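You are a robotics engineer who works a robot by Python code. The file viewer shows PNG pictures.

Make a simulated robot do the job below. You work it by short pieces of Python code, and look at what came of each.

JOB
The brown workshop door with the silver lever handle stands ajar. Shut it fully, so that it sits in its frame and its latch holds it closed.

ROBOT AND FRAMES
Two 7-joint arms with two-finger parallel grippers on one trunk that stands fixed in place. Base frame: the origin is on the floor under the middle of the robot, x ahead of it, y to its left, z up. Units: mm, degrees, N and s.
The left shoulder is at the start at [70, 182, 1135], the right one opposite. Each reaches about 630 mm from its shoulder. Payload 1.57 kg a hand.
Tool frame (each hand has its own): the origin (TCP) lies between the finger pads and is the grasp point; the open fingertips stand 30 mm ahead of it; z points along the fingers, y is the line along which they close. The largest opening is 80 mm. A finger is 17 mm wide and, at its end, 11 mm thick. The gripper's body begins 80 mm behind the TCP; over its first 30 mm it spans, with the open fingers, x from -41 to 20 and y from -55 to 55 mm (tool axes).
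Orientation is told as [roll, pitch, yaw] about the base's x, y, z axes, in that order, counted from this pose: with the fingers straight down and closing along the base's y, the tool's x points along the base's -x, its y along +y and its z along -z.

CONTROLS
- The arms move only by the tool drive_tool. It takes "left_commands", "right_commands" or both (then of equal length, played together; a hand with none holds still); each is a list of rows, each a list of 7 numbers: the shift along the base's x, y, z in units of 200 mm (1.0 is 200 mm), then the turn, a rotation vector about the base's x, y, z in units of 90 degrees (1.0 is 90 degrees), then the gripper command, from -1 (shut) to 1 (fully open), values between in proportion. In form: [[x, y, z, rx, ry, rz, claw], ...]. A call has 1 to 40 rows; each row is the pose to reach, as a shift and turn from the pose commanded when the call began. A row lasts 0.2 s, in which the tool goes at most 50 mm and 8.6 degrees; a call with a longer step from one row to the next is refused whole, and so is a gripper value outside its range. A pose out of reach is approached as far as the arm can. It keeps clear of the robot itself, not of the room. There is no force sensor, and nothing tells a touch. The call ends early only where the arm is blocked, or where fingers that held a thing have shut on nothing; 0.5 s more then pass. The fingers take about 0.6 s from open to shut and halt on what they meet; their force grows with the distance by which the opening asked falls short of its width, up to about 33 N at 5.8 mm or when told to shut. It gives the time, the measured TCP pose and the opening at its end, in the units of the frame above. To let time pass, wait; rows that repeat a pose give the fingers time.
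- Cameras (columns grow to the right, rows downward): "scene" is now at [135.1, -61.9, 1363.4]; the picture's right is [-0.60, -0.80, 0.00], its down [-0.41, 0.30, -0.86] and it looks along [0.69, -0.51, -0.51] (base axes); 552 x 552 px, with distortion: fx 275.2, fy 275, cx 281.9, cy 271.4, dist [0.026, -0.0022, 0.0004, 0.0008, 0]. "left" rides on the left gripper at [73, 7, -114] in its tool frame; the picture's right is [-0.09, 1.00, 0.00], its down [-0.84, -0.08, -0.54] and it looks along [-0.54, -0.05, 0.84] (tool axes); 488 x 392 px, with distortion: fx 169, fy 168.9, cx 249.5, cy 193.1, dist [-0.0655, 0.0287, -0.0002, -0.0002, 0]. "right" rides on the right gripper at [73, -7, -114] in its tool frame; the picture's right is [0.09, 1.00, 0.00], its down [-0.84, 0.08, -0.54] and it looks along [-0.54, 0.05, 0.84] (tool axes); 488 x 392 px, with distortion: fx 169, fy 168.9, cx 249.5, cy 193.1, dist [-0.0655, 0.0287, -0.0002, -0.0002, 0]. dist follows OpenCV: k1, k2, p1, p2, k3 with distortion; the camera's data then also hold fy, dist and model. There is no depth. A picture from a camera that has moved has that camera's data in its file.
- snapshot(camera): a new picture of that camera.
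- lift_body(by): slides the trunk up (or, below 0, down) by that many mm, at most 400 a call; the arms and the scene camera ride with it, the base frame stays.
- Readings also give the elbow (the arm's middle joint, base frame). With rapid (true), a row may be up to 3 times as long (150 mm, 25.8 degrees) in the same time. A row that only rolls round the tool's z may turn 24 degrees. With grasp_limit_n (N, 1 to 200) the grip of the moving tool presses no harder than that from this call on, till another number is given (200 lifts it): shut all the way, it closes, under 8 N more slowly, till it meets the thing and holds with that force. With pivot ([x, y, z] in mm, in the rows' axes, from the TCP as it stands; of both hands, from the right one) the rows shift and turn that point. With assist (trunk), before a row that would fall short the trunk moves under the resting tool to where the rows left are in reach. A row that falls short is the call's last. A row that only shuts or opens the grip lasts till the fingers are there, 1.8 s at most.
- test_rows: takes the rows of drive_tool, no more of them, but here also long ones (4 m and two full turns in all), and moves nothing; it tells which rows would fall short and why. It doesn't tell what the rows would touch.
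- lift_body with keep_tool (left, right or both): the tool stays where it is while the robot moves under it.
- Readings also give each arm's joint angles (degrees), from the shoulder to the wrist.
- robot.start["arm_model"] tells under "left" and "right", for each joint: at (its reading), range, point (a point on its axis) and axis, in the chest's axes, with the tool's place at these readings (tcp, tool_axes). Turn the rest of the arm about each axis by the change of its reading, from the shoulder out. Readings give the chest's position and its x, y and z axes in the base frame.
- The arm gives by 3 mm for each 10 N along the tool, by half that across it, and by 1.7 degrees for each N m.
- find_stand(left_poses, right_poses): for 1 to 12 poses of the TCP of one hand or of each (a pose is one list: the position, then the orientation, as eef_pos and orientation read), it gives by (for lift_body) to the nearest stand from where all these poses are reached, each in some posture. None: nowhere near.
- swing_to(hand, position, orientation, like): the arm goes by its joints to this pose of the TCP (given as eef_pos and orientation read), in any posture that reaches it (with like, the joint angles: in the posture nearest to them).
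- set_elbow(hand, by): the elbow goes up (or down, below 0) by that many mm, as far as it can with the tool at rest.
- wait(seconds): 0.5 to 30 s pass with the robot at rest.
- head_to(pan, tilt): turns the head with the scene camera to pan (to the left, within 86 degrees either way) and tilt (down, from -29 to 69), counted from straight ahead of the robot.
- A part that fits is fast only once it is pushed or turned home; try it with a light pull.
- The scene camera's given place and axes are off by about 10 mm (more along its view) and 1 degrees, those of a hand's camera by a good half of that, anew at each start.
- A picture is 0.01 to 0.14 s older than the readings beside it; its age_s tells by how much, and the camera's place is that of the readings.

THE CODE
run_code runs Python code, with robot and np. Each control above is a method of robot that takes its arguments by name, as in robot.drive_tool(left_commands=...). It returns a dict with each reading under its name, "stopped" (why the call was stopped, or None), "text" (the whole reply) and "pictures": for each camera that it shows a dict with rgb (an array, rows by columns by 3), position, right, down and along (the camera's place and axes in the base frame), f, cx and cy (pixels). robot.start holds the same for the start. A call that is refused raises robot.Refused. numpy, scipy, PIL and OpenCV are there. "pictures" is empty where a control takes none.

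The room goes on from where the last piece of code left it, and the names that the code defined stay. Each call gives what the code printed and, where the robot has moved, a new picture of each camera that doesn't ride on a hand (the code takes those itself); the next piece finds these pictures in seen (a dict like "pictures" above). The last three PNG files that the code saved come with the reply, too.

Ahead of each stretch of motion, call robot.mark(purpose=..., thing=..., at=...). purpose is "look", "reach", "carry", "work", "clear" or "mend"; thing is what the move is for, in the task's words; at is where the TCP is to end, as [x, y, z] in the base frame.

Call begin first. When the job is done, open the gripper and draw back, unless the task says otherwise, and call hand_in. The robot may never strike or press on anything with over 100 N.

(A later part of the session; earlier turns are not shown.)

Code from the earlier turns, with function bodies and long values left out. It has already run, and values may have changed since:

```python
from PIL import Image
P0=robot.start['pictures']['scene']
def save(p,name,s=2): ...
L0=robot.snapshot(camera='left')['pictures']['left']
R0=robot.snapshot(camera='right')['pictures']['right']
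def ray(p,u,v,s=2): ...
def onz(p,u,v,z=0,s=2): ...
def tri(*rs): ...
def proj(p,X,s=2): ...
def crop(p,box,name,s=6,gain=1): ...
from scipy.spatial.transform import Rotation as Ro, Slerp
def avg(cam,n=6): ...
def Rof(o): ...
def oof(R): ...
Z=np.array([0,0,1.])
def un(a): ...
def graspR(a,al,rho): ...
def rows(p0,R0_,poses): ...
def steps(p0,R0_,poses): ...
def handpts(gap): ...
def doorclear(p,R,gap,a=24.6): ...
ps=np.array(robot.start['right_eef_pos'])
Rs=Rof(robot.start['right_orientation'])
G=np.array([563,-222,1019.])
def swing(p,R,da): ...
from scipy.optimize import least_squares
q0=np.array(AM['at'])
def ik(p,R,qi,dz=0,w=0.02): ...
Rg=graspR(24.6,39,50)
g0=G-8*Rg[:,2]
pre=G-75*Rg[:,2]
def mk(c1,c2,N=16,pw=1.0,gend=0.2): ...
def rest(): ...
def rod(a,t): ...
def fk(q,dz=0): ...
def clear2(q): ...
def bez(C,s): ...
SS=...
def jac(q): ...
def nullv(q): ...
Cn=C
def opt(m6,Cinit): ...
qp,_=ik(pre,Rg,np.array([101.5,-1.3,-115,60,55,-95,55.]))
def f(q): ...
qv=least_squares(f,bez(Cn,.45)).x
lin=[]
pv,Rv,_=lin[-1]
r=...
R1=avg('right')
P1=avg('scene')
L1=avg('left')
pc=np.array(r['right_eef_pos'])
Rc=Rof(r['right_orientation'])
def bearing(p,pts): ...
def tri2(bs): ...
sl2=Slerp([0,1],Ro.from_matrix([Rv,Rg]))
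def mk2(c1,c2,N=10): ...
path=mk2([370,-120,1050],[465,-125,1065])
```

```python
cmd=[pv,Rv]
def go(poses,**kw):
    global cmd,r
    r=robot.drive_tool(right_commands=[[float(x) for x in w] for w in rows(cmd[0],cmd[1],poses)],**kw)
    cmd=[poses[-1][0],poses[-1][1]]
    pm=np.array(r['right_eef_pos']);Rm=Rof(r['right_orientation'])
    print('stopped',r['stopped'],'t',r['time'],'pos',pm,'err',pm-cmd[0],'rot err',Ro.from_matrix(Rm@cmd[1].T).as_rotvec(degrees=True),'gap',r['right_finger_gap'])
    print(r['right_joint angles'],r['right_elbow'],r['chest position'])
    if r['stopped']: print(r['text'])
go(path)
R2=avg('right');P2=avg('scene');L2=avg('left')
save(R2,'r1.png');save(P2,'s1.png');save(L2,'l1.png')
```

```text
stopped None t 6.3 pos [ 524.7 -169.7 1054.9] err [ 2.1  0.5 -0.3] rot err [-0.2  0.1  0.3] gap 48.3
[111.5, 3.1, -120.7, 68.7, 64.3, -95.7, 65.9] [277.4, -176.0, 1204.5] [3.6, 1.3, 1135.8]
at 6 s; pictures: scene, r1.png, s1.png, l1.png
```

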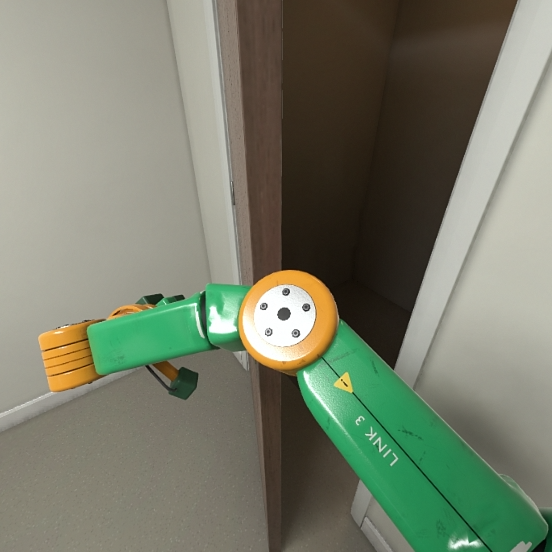

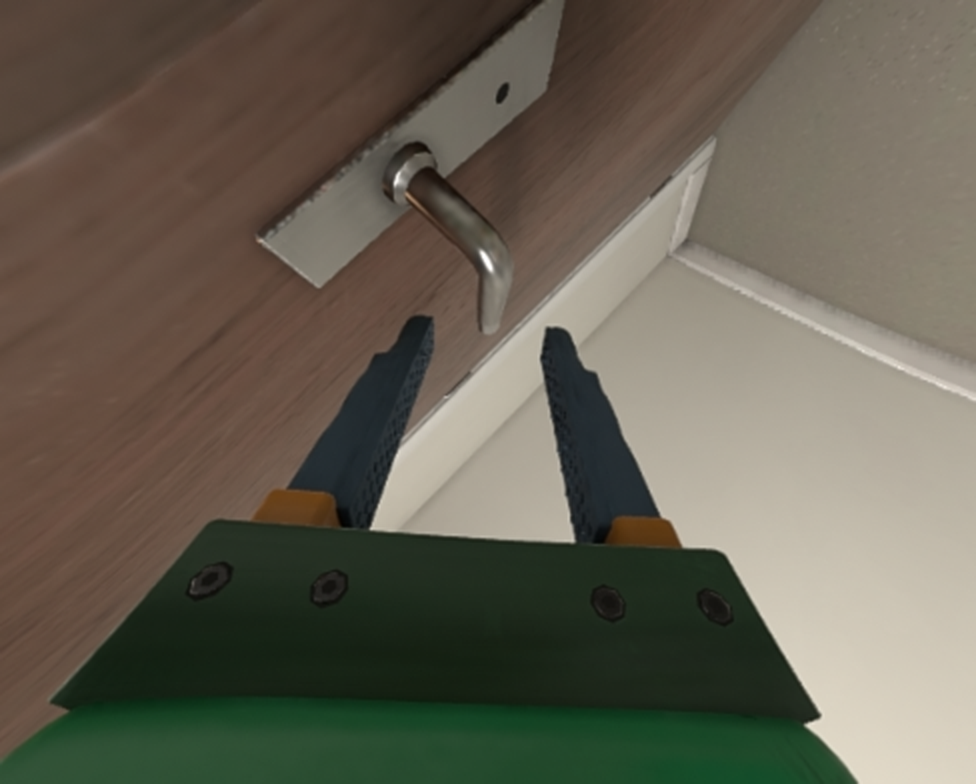

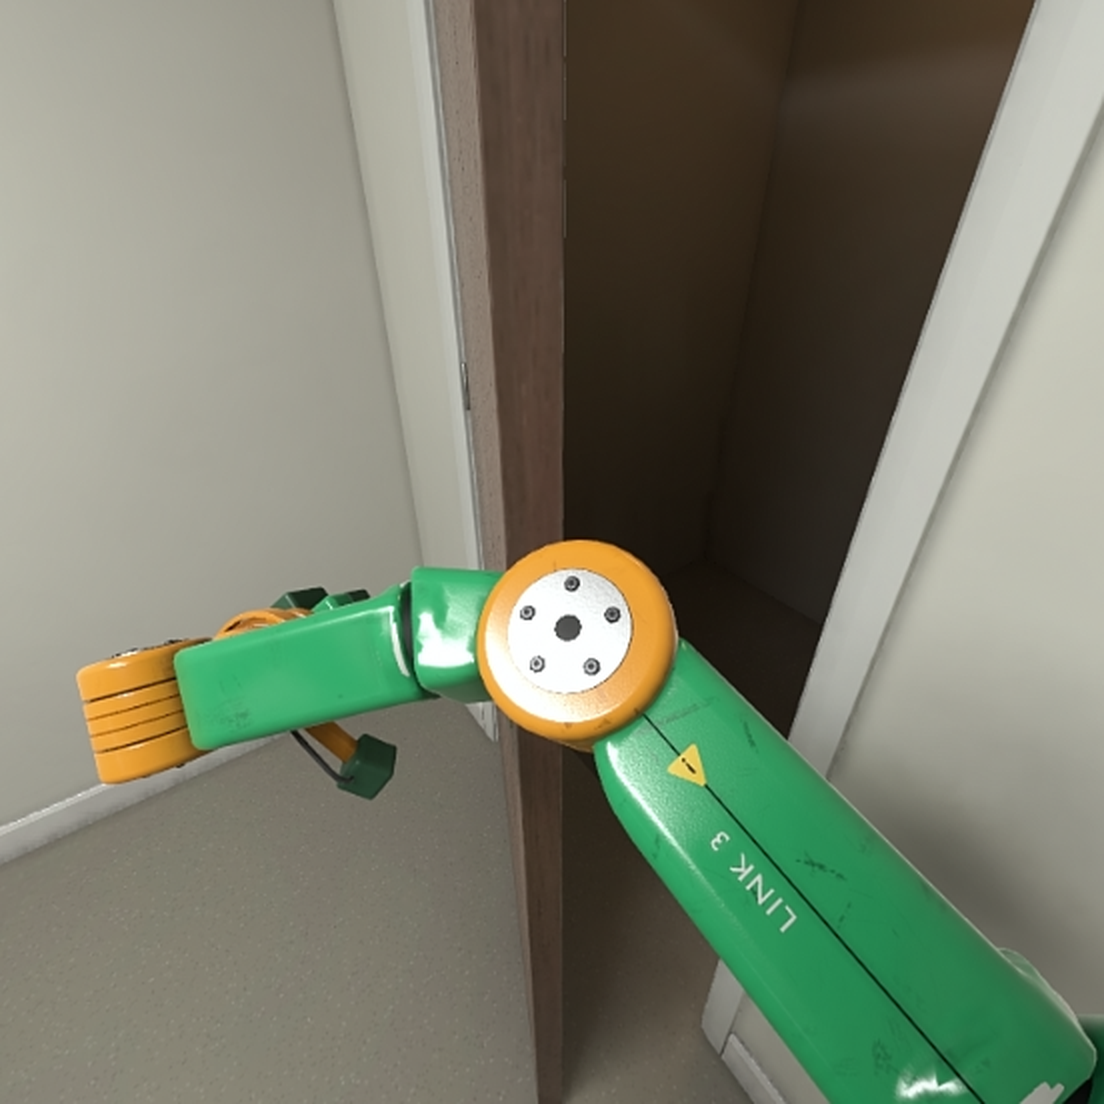

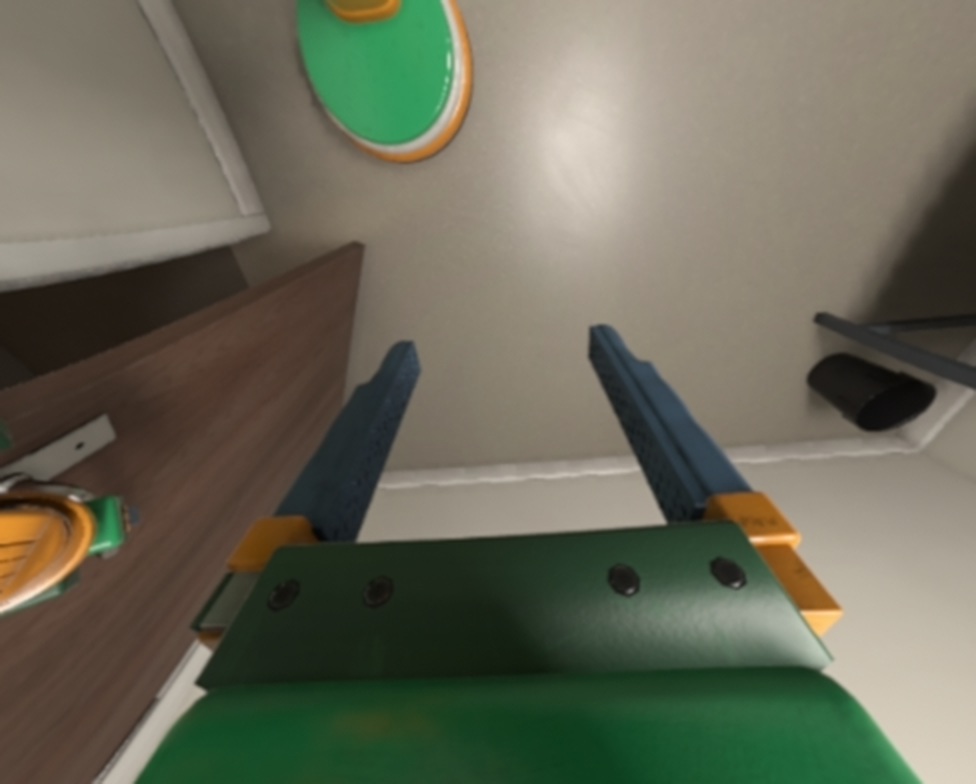

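```python
names=['a','Ex','Ey','W','hn','us','zs','d','ut','nt','pw','pt','pb','zk','zl','zh1','zh2','T','cx','cy','wa','cw','ll']
init=dict(a=24.6,Ex=427,Ey=-227,W=805,hn=3,us=65,zs=1018,d=55,ut=130,nt=45,pw=21,pt=70,pb=-130,zk=-80,zl=997,zh1=1040,zh2=250,T=40,cx=334,cy=-540,wa=0,cw=820,ll=12)
sig=dict(hn=5,T=4,ll=3,wa=3)
def DP(m,du,dn,z,a=None):
    u,n=un(m['a']);X=np.array([m['Ex'],m['Ey'],0])+du*u+dn*n+z*Z
    if a is not None:
        Hh=np.array([m['Ex'],m['Ey'],0])+m['W']*u+m['hn']*n;X=Hh+rod(Z,np.radians(m['a']-a))@(X-Hh)
    return X
F=dict(ptE=lambda m:DP(m,m['us']-m['pw'],4,m['zs']+m['pt']),ptH=lambda m:DP(m,m['us']+m['pw'],4,m['zs']+m['pt']),
 pbE=lambda m:DP(m,m['us']-m['pw'],4,m['zs']+m['pb']),pbH=lambda m:DP(m,m['us']+m['pw'],4,m['zs']+m['pb']),
 key=lambda m:DP(m,m['us'],4,m['zs']+m['zk']),col=lambda m:DP(m,m['us'],8,m['zs']),
 elb=lambda m:DP(m,m['us']+1,m['d']-1,m['zs']),tip=lambda m:DP(m,m['us']+m['ut'],m['nt'],m['zs']),
 felb=lambda m:DP(m,m['us']+1,-m['T']-m['d']+1,m['zs']),ftip=lambda m:DP(m,m['us']+m['ut'],-m['T']-m['nt'],m['zs']),
 lat=lambda m:DP(m,-m['ll'],-m['T']/2,m['zl']),h1=lambda m:DP(m,m['W'],m['hn'],m['zh1']),h2=lambda m:DP(m,m['W'],m['hn'],m['zh2']),
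 b1=lambda m:DP(m,0,0,8),b2=lambda m:DP(m,0,-m['T'],8),
 c1=lambda m:np.array([m['cx'],m['cy'],0]),c2=lambda m:np.array([m['cx'],m['cy'],0])+m['cw']*un(m['wa'])[0])
OB=[(R2,2,dict(ptE=(259,237),ptH=(319,288),pbH=(547,91),key=(503,93),col=(411,175),elb=(494,264),tip=(490,326),h1=(458,385),h2=(661,187),c2=(714,137))),
 (L0,1,dict(pbE=(107,413.8),pbH=(116.5,437.5),key=(80.3,445.5),elb=(83.3,499.5),tip=(113.3,553.3),b1=(364,244),b2=(356,241),c1=(270,231))),
 (P0,0,dict(elb=(438.3,648.3),tip=(444.5,578.3),col=(495.8,644),h1=(464,385),h2=(491.3,680.8),lat=(539,717.5),felb=(605.8,629.5),ftip=(576,564),c1=(703,1028),c2=(495,741))),
 (R1,2,dict(lat=(411.7,421.7),elb=(474,507),b1=(477,124),b2=(464,119),c1=(352,89))),
 (R0,2,dict(lat=(545.8,440.8),felb=(452,467),ftip=(416,524),b1=(518,255),b2=(508,252),c1=(431,222)))]
ED=[(P0,0,'b1',[(468,3),(499,500),(520,820)]),(R0,2,'b1',[(571,540),(555,445)]),(R1,2,'b1',[(425,530),(444,380)]),(L0,1,'b1',[(2,425),(100,381)]),
 (P0,0,'b2',[(560,50),(560,700)]),(P1,0,'c1',[(1030,3),(855,525),(770,812)])]
def adj(p,e):
    B=np.stack([p['right'],p['down'],p['along']],1);B2=B@Ro.from_rotvec(e[3:],degrees=True).as_matrix()
    q=dict(p);q['position']=p['position']+B@e[:3];q['right'],q['down'],q['along']=B2.T;return q
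pm2=np.array(r['right_eef_pos']);Rm2=Rof(r['right_orientation'])
KN=[(R2,2,pm2+Rm2@[5,-29.6,30],(423,318)),(R2,2,pm2+Rm2@[5,29.6,30],(556,329)),(P1,0,pc+Rc@[0,47,30],(477,872)),(P0,0,ps+Rs@[0,47,30],(793,741)),(P0,0,ps+Rs@[0,-43,30],(891,660))]
def fB(x,show=False):
    m=dict(zip(names,x));E=x[len(names):].reshape(3,6);r=[]
    for p,c,ob in OB:
        q=adj(p,E[c]);e=proj(q,[F[k](m) for k in ob])-np.array(list(ob.values()));r.append(e.ravel()/1.5)
        if show: print({k:v.round(1).tolist() for k,v in zip(ob,e)})
    for p,c,k,pts in ED:
        q=adj(p,E[c]);X=F[k](m)-q['position'];nn=np.cross(X,Z);nn/=np.linalg.norm(nn)
        e=np.array([ray(q,*uv)[1]@nn*2*p['f'] for uv in pts]);r.append(e/1.5)
        if show: print(k,e)
    for p,c,X,uv in KN:
        e=proj(adj(p,E[c]),X)[0]-uv;r.append(e/4)
        if show: print('kn',e)
    r.append((E/np.array([[7,7,12,.8,.8,.8],[4,4,6,.5,.5,.5],[4,4,6,.5,.5,.5]])).ravel())
    r.append([(m[k]-init[k])/s for k,s in sig.items()])
    return np.concatenate(r)
o=least_squares(fB,np.r_[[init[k] for k in names],np.zeros(18)],loss='soft_l1');fB(o.x,True)
sd=np.sqrt(np.diag(np.linalg.inv(o.jac.T@o.jac)))
m=dict(zip(names,o.x));EE=o.x[len(names):].reshape(3,6)
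print({k:(round(float(v),1),round(float(s),1)) for k,v,s in zip(names,o.x,sd)});print(EE)
print('hinge',F['h1'](m),'grasp',DP(m,m['us']+55,m['d'],m['zs']),G)
```

```text
{'ptE': [-0.1, 1.0], 'ptH': [0.8, -0.5], 'pbH': [-1.0, -0.0], 'key': [-2.2, -2.6], 'col': [0.9, 2.1], 'elb': [2.4, -4.7], 'tip': [-4.9, 0.8], 'h1': [0.3, 0.7], 'h2': [-0.5, 1.0], 'c2': [-0.5, 0.7]}
{'pbE': [1.3, -0.0], 'pbH': [1.2, 1.5], 'key': [0.7, 0.7], 'elb': [-0.9, -2.8], 'tip': [-5.4, 0.5], 'b1': [0.8, -0.2], 'b2': [-2.2, -0.9], 'c1': [0.1, -1.5]}
{'elb': [1.7, 2.1], 'tip': [-1.5, -0.1], 'col': [-0.2, -0.2], 'h1': [0.2, 0.2], 'h2': [0.2, 1.3], 'lat': [-0.2, 0.1], 'felb': [0.8, -0.9], 'ftip': [0.7, -0.4], 'c1': [-2.4, -0.4], 'c2': [0.2, 1.4]}
{'lat': [0.5, 0.8], 'elb': [3.4, 0.2], 'b1': [0.8, 0.5], 'b2': [0.4, -1.6], 'c1': [-0.2, -0.6]}
{'lat': [0.2, -1.5], 'felb': [-0.6, 1.4], 'ftip': [-0.4, -1.6], 'b1': [0.7, 0.8], 'b2': [1.6, -1.8], 'c1': [-0.7, 0.7]}
b1 [ 0.8 -1.1 -0.6]
b1 [-0. -1.]
b1 [-0.4 -0.7]
b1 [0.4 0.6]
b2 [1.2 0.2]
c1 [-0.4 -1.   2.9]
kn [0.6 1.1]
kn [1.4 2.3]
kn [-2.3 -4.5]
kn [ 1.2 -1.5]
kn [0.3 1.3]
{'a': (24.9, 0.3), 'Ex': (433.9, 2.0), 'Ey': (-222.9, 1.3), 'W': (811.0, 21.5), 'hn': (0.7, 3.9), 'us': (63.9, 1.9), 'zs': (1020.0, 1.2), 'd': (58.0, 1.0), 'ut': (113.9, 2.1), 'nt': (53.2, 1.2), 'pw': (21.6, 0.6), 'pt': (59.4, 1.0), 'pb': (-90.8, 1.5), 'zk': (-56.0, 1.5), 'zl': (1000.9, 2.4), 'zh1': (1050.7, 4.9), 'zh2': (226.7, 21.9), 'T': (38.5, 1.0), 'cx': (352.9, 2.3), 'cy': (-541.7, 3.7), 'wa': (0.7, 0.3), 'cw': (802.4, 5.6), 'll': (9.8, 2.2)}
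[[-6.1 -3.4 22.3 -0.6 -0.3 -0.3]
 [ 1.8  3.8  0.5  0.1  0.1  0.1]
 [ 6.7  5.7  9.1 -0.6 -0.2 -0.3]]
hinge [1169.7 -564.1 1050.7] grasp [ 566.1 -220.5 1020. ] [ 563. -222. 1019.]
at 6 s; pictures: none, as the robot has not moved
```

```python
from PIL import ImageDraw
Ra=adj(R2,EE[2]);u0,n0=un(m['a'])
def overlay(p,box,lines,name,s=6,gain=1.3):
    crop(p,box,name,s,gain);im=Image.open(name);dr=ImageDraw.Draw(im)
    for L,c in lines:
        uv=(proj(p,L,1)-box[:2]+.5)*s
        if len(uv)>1: dr.line([tuple(a) for a in uv],fill=c)
        else: dr.ellipse([*(uv[0]-3),*(uv[0]+3)],outline=c)
    im.save(name)
Gn=DP(m,m['us']+55,m['d'],m['zs'])
overlay(Ra,(170,60,300,190),[([DP(m,m['us'],0,m['zs']),DP(m,m['us'],m['d'],m['zs']),DP(m,m['us']+80,m['d'],m['zs'])],'red'),([Gn],'yellow'),([pm2,pm2+100*Rm2[:,2]],'cyan')],'c.png',7)
overlay(adj(P0,EE[0]),(200,270,320,390),[([DP(m,m['us'],0,m['zs']),DP(m,m['us'],m['d'],m['zs']),DP(m,m['us']+80,m['d'],m['zs'])],'red'),([Gn],'yellow')],'a.png',7)
overlay(adj(L0,EE[1]),(0,190,100,290),[([DP(m,m['us'],0,m['zs']),DP(m,m['us'],m['d'],m['zs']),DP(m,m['us']+80,m['d'],m['zs'])],'red'),([Gn],'yellow')],'b.png',7)
print('G in tool',Rm2.T@(Gn-pm2))
g1=Gn-8*Rg[:,2]-(pm2-cmd[0])
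Q=handpts(48)@Rg.T+g1+(pm2-cmd[0])-DP(m,0,0,0);print('clearances',np.sort(Q@n0)[:8])
print(g1,robot.test_rows(right_commands=rows(cmd[0],cmd[1],[(g1,Rg,.2)]+rest()[1:]))['text'])
```

```text
G in tool [-1.6  0.2 74.3]
clearances [18.1 26.6 28.9 32.7 41.  41.3 46.9 53. ]
[ 559.8 -215.4 1024.1] every row is in reach
at 6 s; pictures: scene, c.png, a.png, b.png
```

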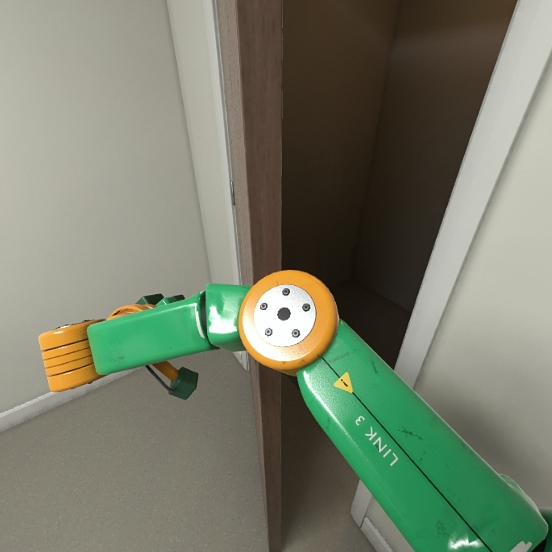

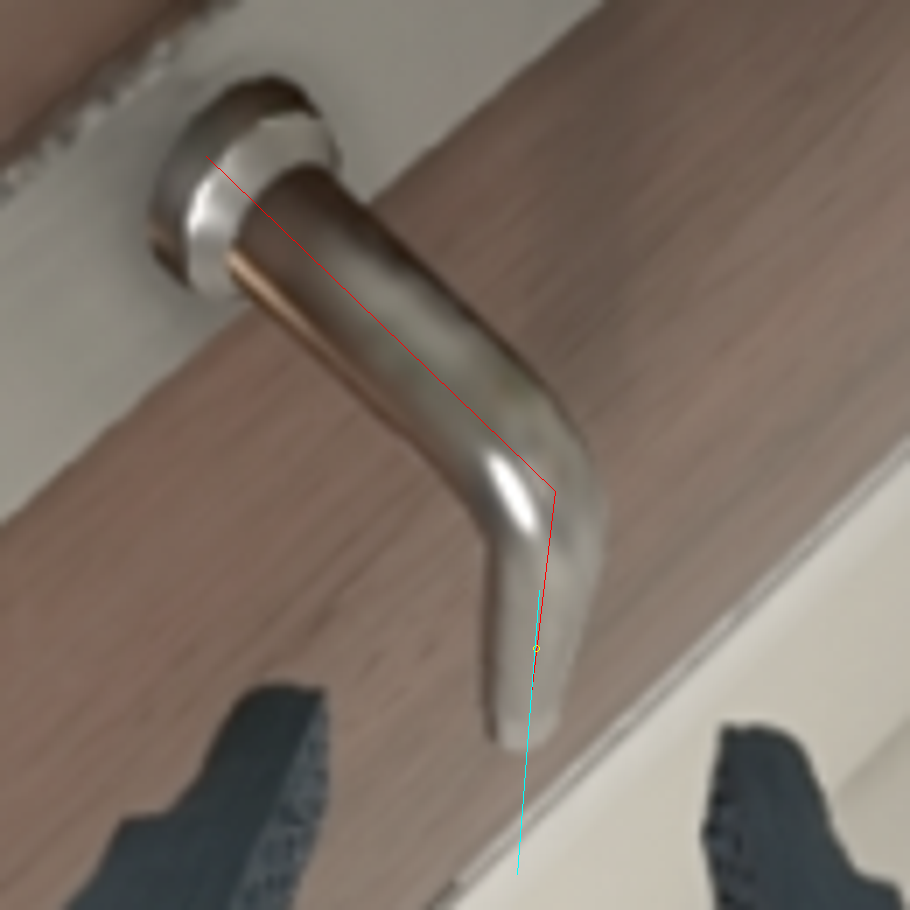

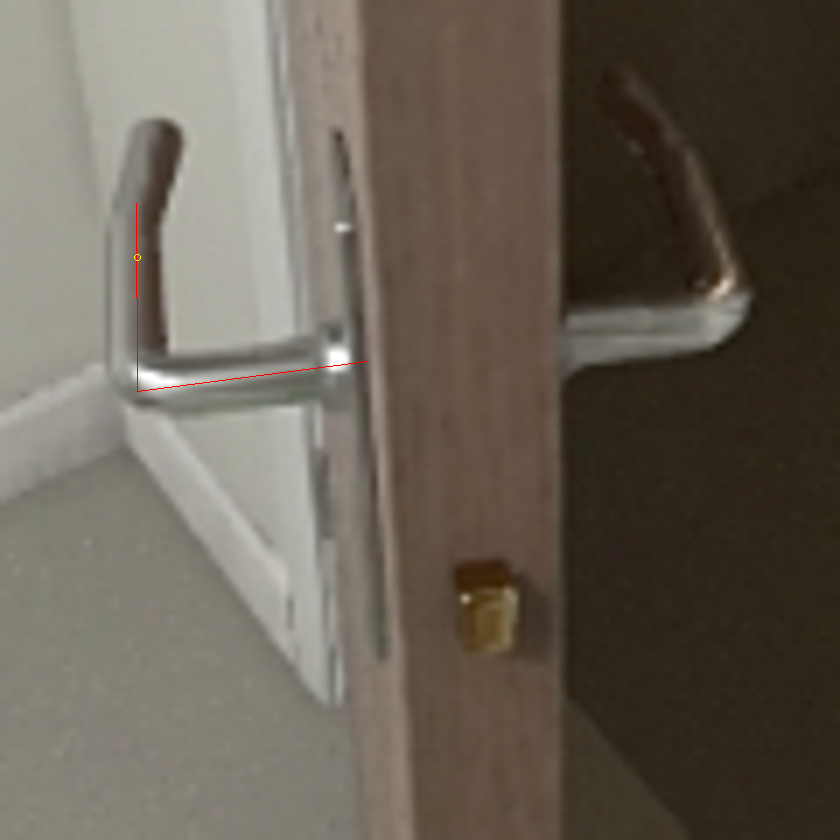

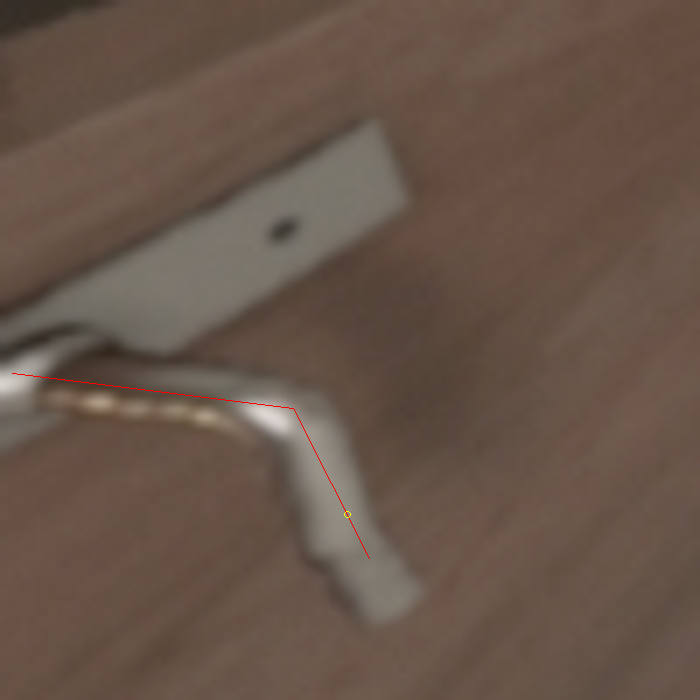

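```python
bias=pm2-cmd[0]
Gn=DP(m,m['us']+57,m['d'],m['zs'])
g1=Gn-5*Rg[:,2]-bias
robot.mark(purpose='reach',thing='silver lever handle of the workshop door',at=[round(float(x)) for x in g1])
p_=cmd[0]
go([(p_+(g1-p_)*s,Rg,.2) for s in(.25,.58,.85,1)]+[(g1,Rg,-1)])
R3=avg('right');P3=avg('scene');L3=avg('left')
save(R3,'r1.png');save(L3,'l1.png')
```

```text
stopped None t 8.7 pos [ 562.9 -219.9 1024. ] err [-0.3 -1.6  1.3] rot err [-0.2 -0.2 -0.2] gap 15.4
[103.5, 6.1, -123.7, 55.8, 58.7, -84.4, 59.7] [285.5, -185.9, 1176.1] [3.0, 0.6, 1136.6]
at 9 s; pictures: scene, r1.png, l1.png
```

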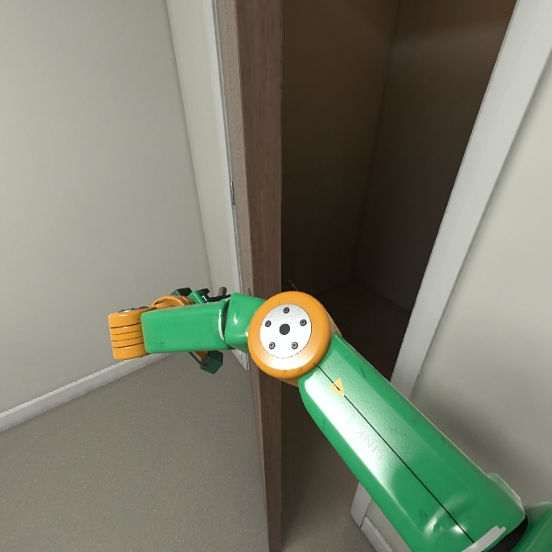

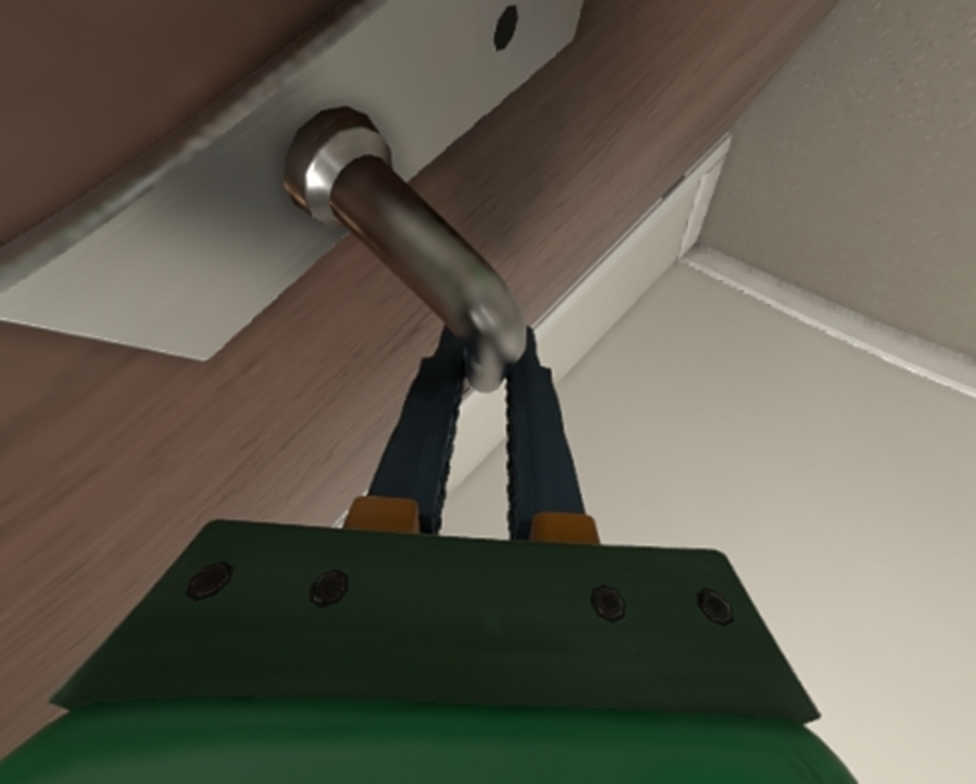

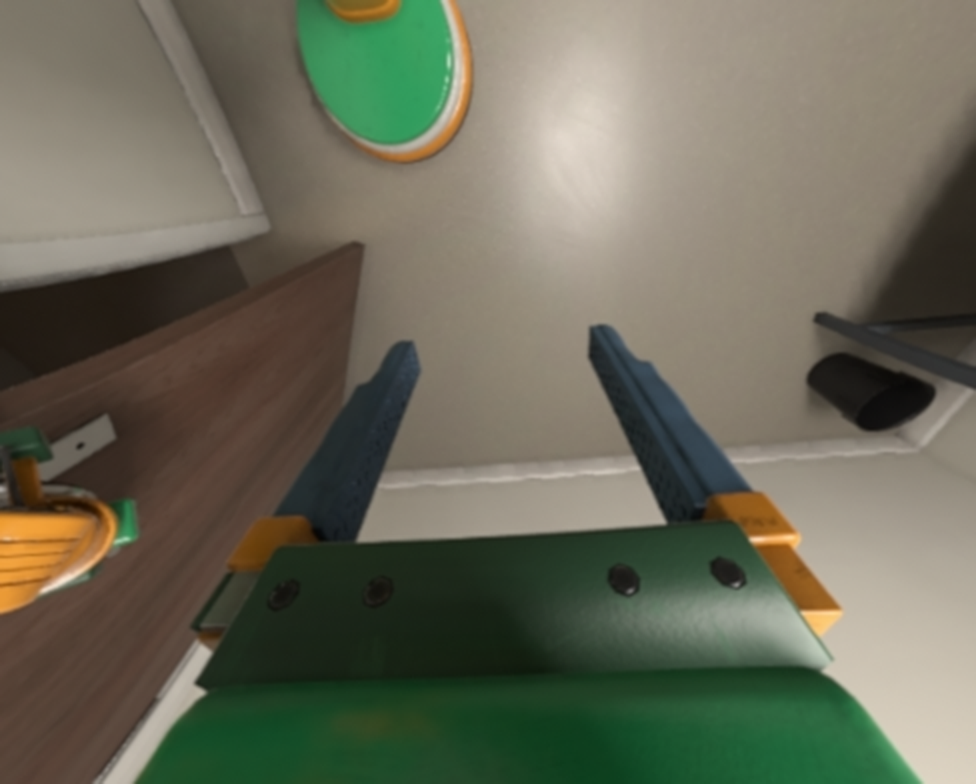

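```python
Hh=F['h1'](m)*[1,1,0];Sp=DP(m,m['us'],0,m['zs'])
def pose(a,b):
    M=rod(n0,np.radians(b));W=rod(Z,np.radians(m['a']-a))
    return Hh+W@(Sp+M@(g1-Sp)-Hh),W@M@Rg,-1
sm=lambda t:3*t*t-2*t**3
N=15
pl=[pose(m['a']+(5-m['a'])*sm(i/N),28*sm(i/N)) for i in range(1,N+1)]
print(steps(*cmd,pl),pl[-1][0])
t=robot.test_rows(right_commands=rows(*cmd,pl+[pose(3,38),pose(0,38),pose(0,20),pose(0,0)]))['text'];print(t)
if 'every row' in t:
    robot.mark(purpose='work',thing='workshop door: swing it shut with the lever held down',at=[round(float(x)) for x in pl[-1][0]])
    go(pl)
    R4=avg('right');P4=avg('scene');L4=avg('left')
    save(R4,'r1.png');save(P4,'s1.png');save(L4,'l1.png')
```

```text
[(3.1, 0.4), (8.7, 1.2), (13.5, 1.9), (17.4, 2.5), (20.5, 2.9), (22.7, 3.2), (24.0, 3.4), (24.4, 3.4), (24.0, 3.4), (22.8, 3.2), (20.6, 2.9), (17.6, 2.5), (13.6, 1.9), (8.8, 1.2), (3.1, 0.4)] [ 476.9 -445.3  998.2]
every row is in reach
stopped None t 12.2 pos [ 477.6 -446.3  998.7] err [ 0.7 -1.   0.5] rot err [ 0.1 -0.3  0. ] gap 15.4
[117.1, 62.3, -122.7, 76.2, 70.1, -65.1, -2.9] [181.5, -367.1, 1179.6] [4.7, -1.0, 1134.9]
at 12 s; pictures: scene, r1.png, s1.png, l1.png
```

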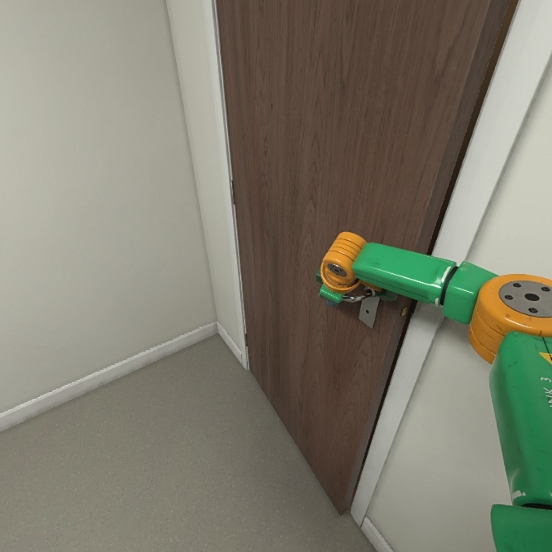

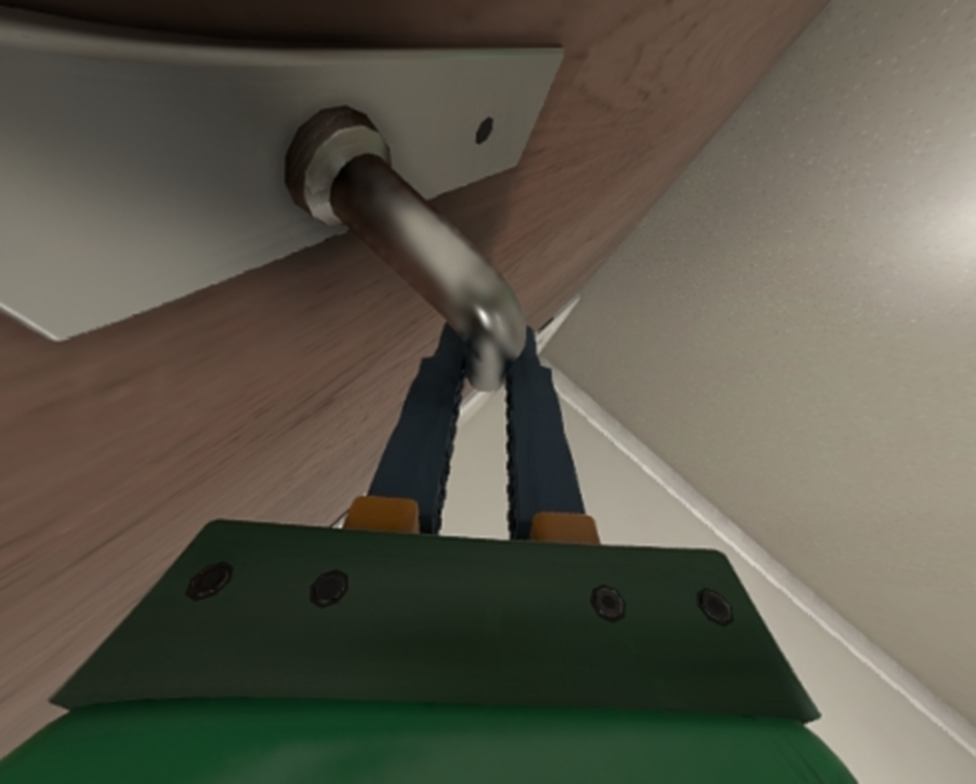

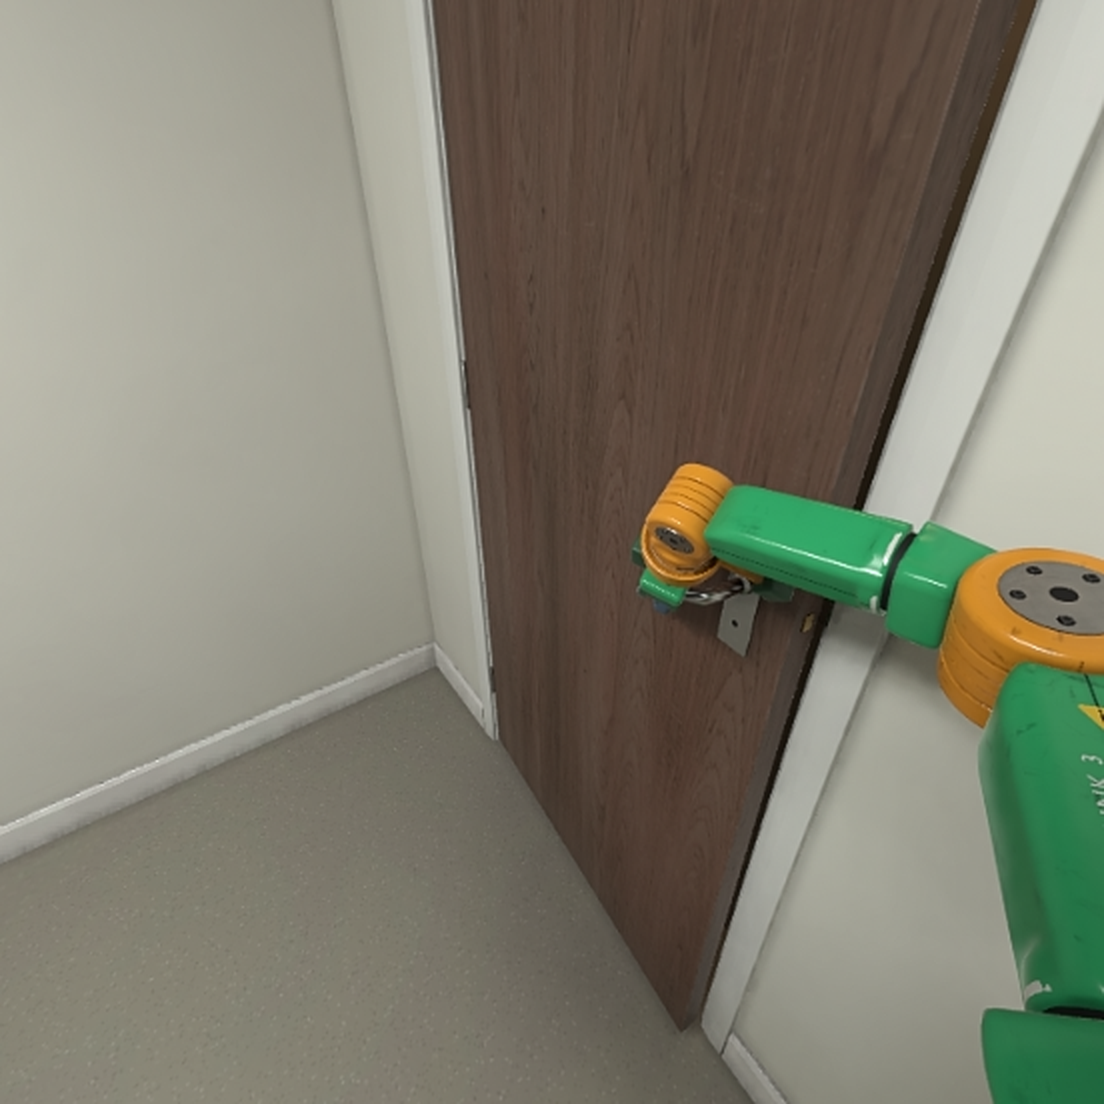

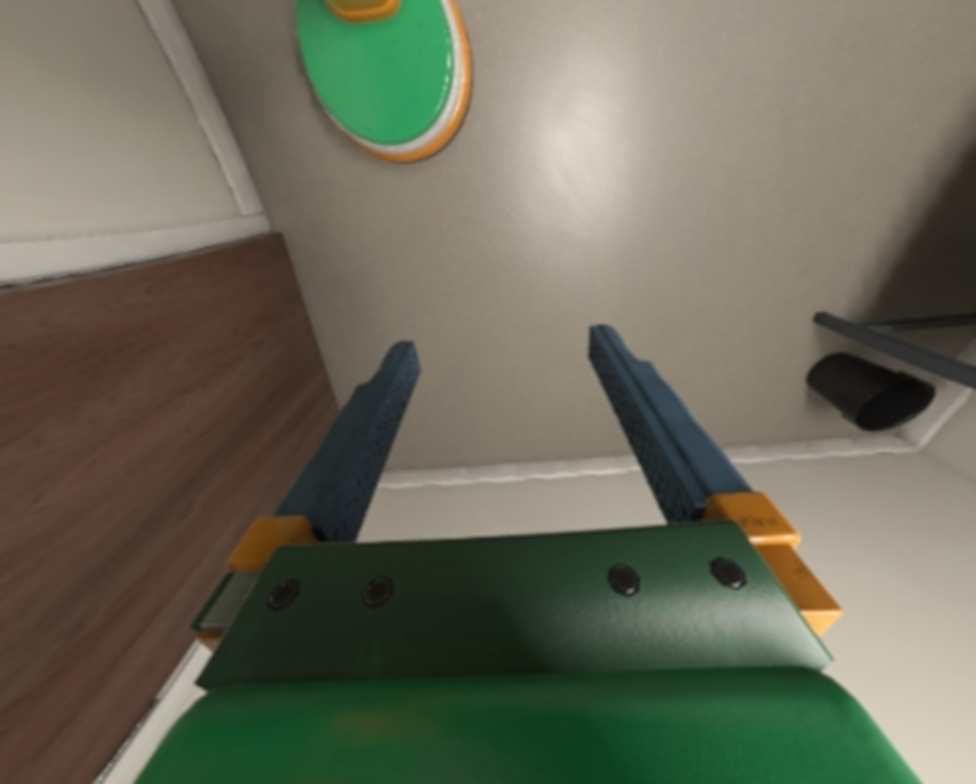

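```python
Pa=adj(P4,EE[0])
def lat(l): return [DP(m,-l,-m['T']/2+dn,m['zl']+dz,4.9) for dn,dz in[(-7,-10),(7,-10),(7,10),(-7,10),(-7,-10)]]
overlay(Pa,(380,290,425,335),[(lat(0),'red'),(lat(10),'cyan'),([DP(m,0,0,z,4.9) for z in(900,1100)],'yellow'),([DP(m,0,-m['T'],z,4.9) for z in(900,1100)],'yellow')],'a.png',20,1.6)
crop(P4,(380,290,425,335),'b.png',20,1.6)
crop(P4,(320,480,390,550),'c.png',13,1.4)
print('door bottom',onz(Pa,682,1032,8),onz(Pa,500,742,8),onz(Pa,590,886,8),'casing',onz(Pa,702,1028),onz(Pa,720,1055),onz(Pa,495,741),onz(Pa,484,728),'skirting',onz(Pa,750,1098),onz(Pa,436,668))
print(DP(m,0,0,8,5),DP(m,0,0,8,0.7))
```

```text
door bottom [ 367.7 -504.5    8. ] [1139.3 -559.1    8. ] [ 672.2 -524.7    8. ] casing [ 350.7 -542.6   -0. ] [ 305.3 -540.1    0. ] [1156.9 -551.8   -0. ] [1217.9 -548.7    0. ] skirting [ 237.4 -538.3    0. ] [1538.5 -540.2    0. ]
[ 361.6 -494.1    8. ] [ 358.7 -554.9    8. ]
at 12 s; pictures: a.png, b.png, c.png
```

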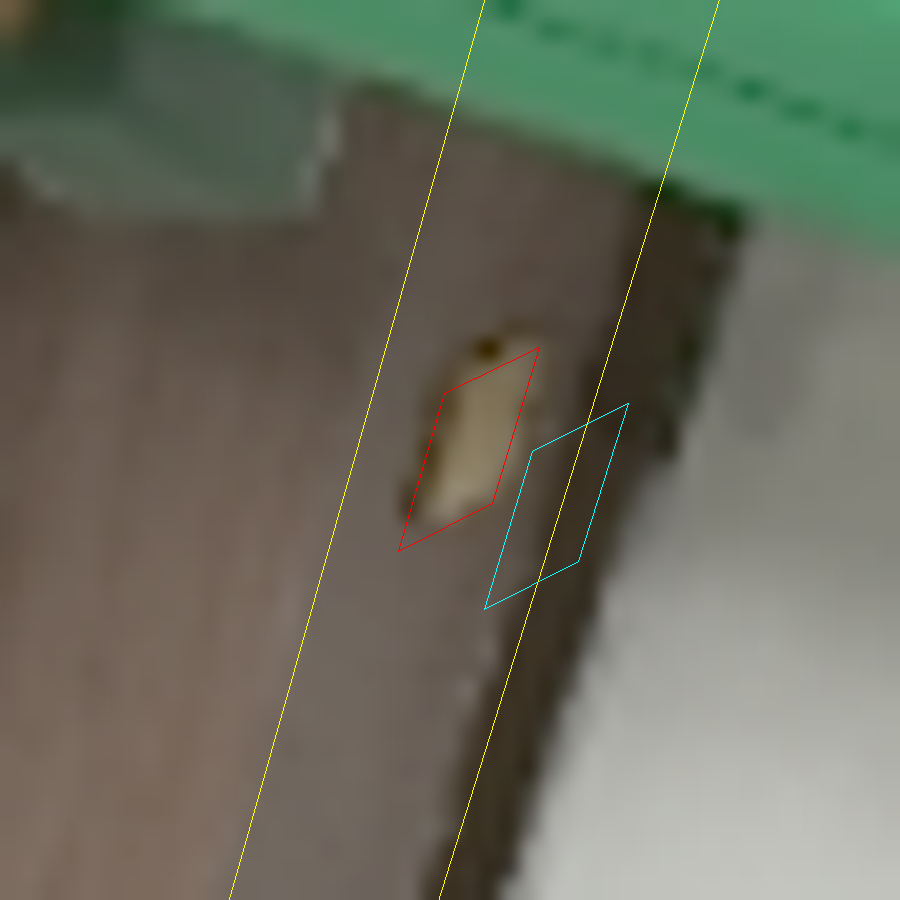

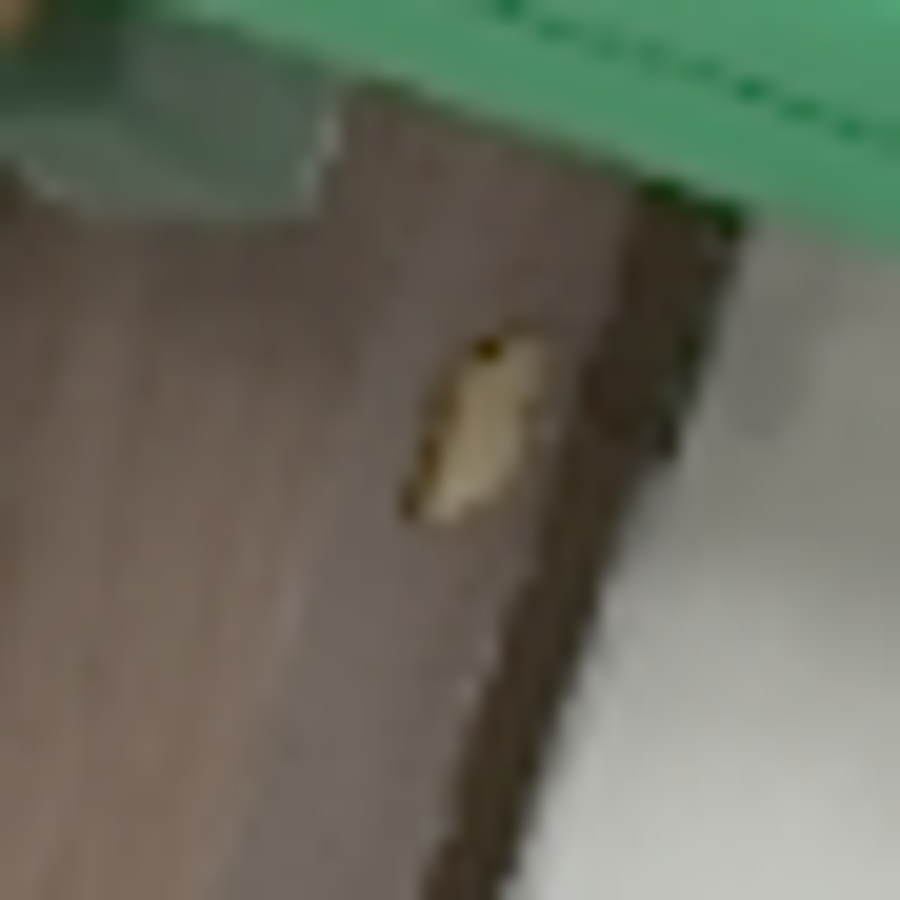

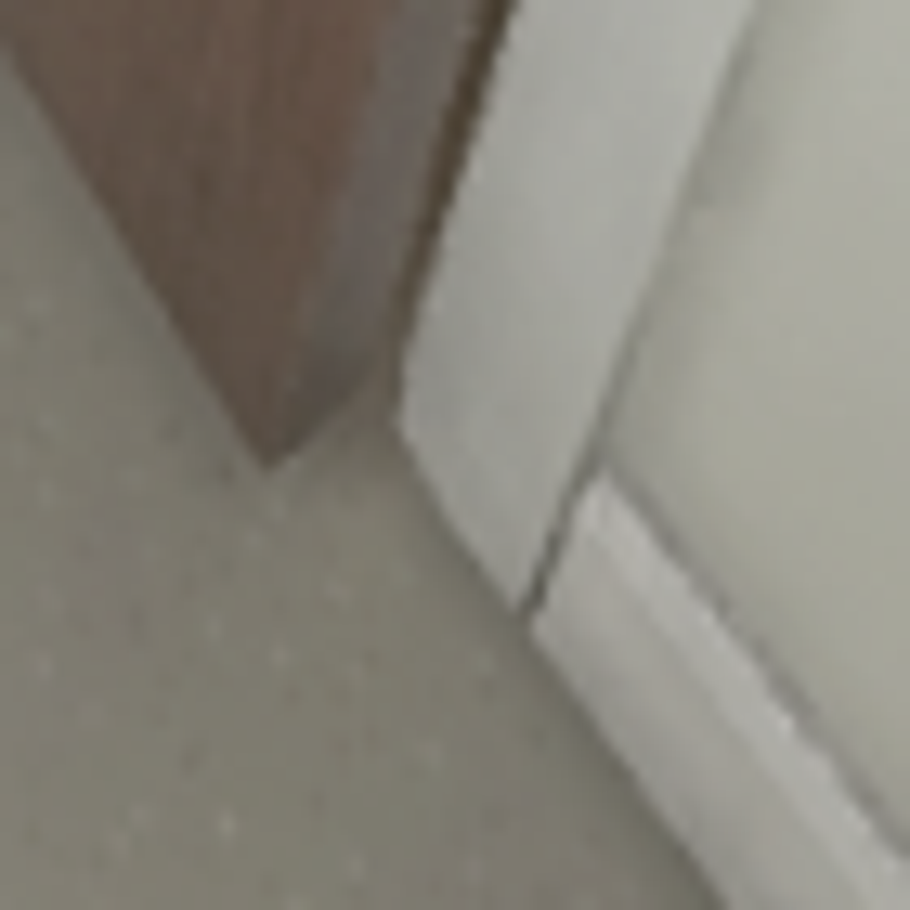

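```python
pl=[pose(a,b) for a,b in[(4.8,30),(4.3,32),(3.6,33),(2.8,33),(2.1,33),(1.6,33),(1.3,33)]]
robot.mark(purpose='work',thing='workshop door: press it into its frame',at=[round(float(x)) for x in pl[-1][0]])
go(pl)
R5=avg('right');P5=avg('scene')
save(R5,'r1.png');save(P5,'s1.png');crop(P5,(320,480,390,550),'c.png',13,1.4)
```

```text
stopped None t 13.8 pos [ 470.3 -492.3  992.7] err [ 1.7 -2.1 -1.5] rot err [ 0.3 -0.1  0.2] gap 15.4
[113.1, 61.6, -119.7, 59.0, 79.8, -62.7, -26.1] [186.8, -364.8, 1173.2] [5.2, -1.2, 1134.9]
at 14 s; pictures: scene, r1.png, s1.png, c.png
```

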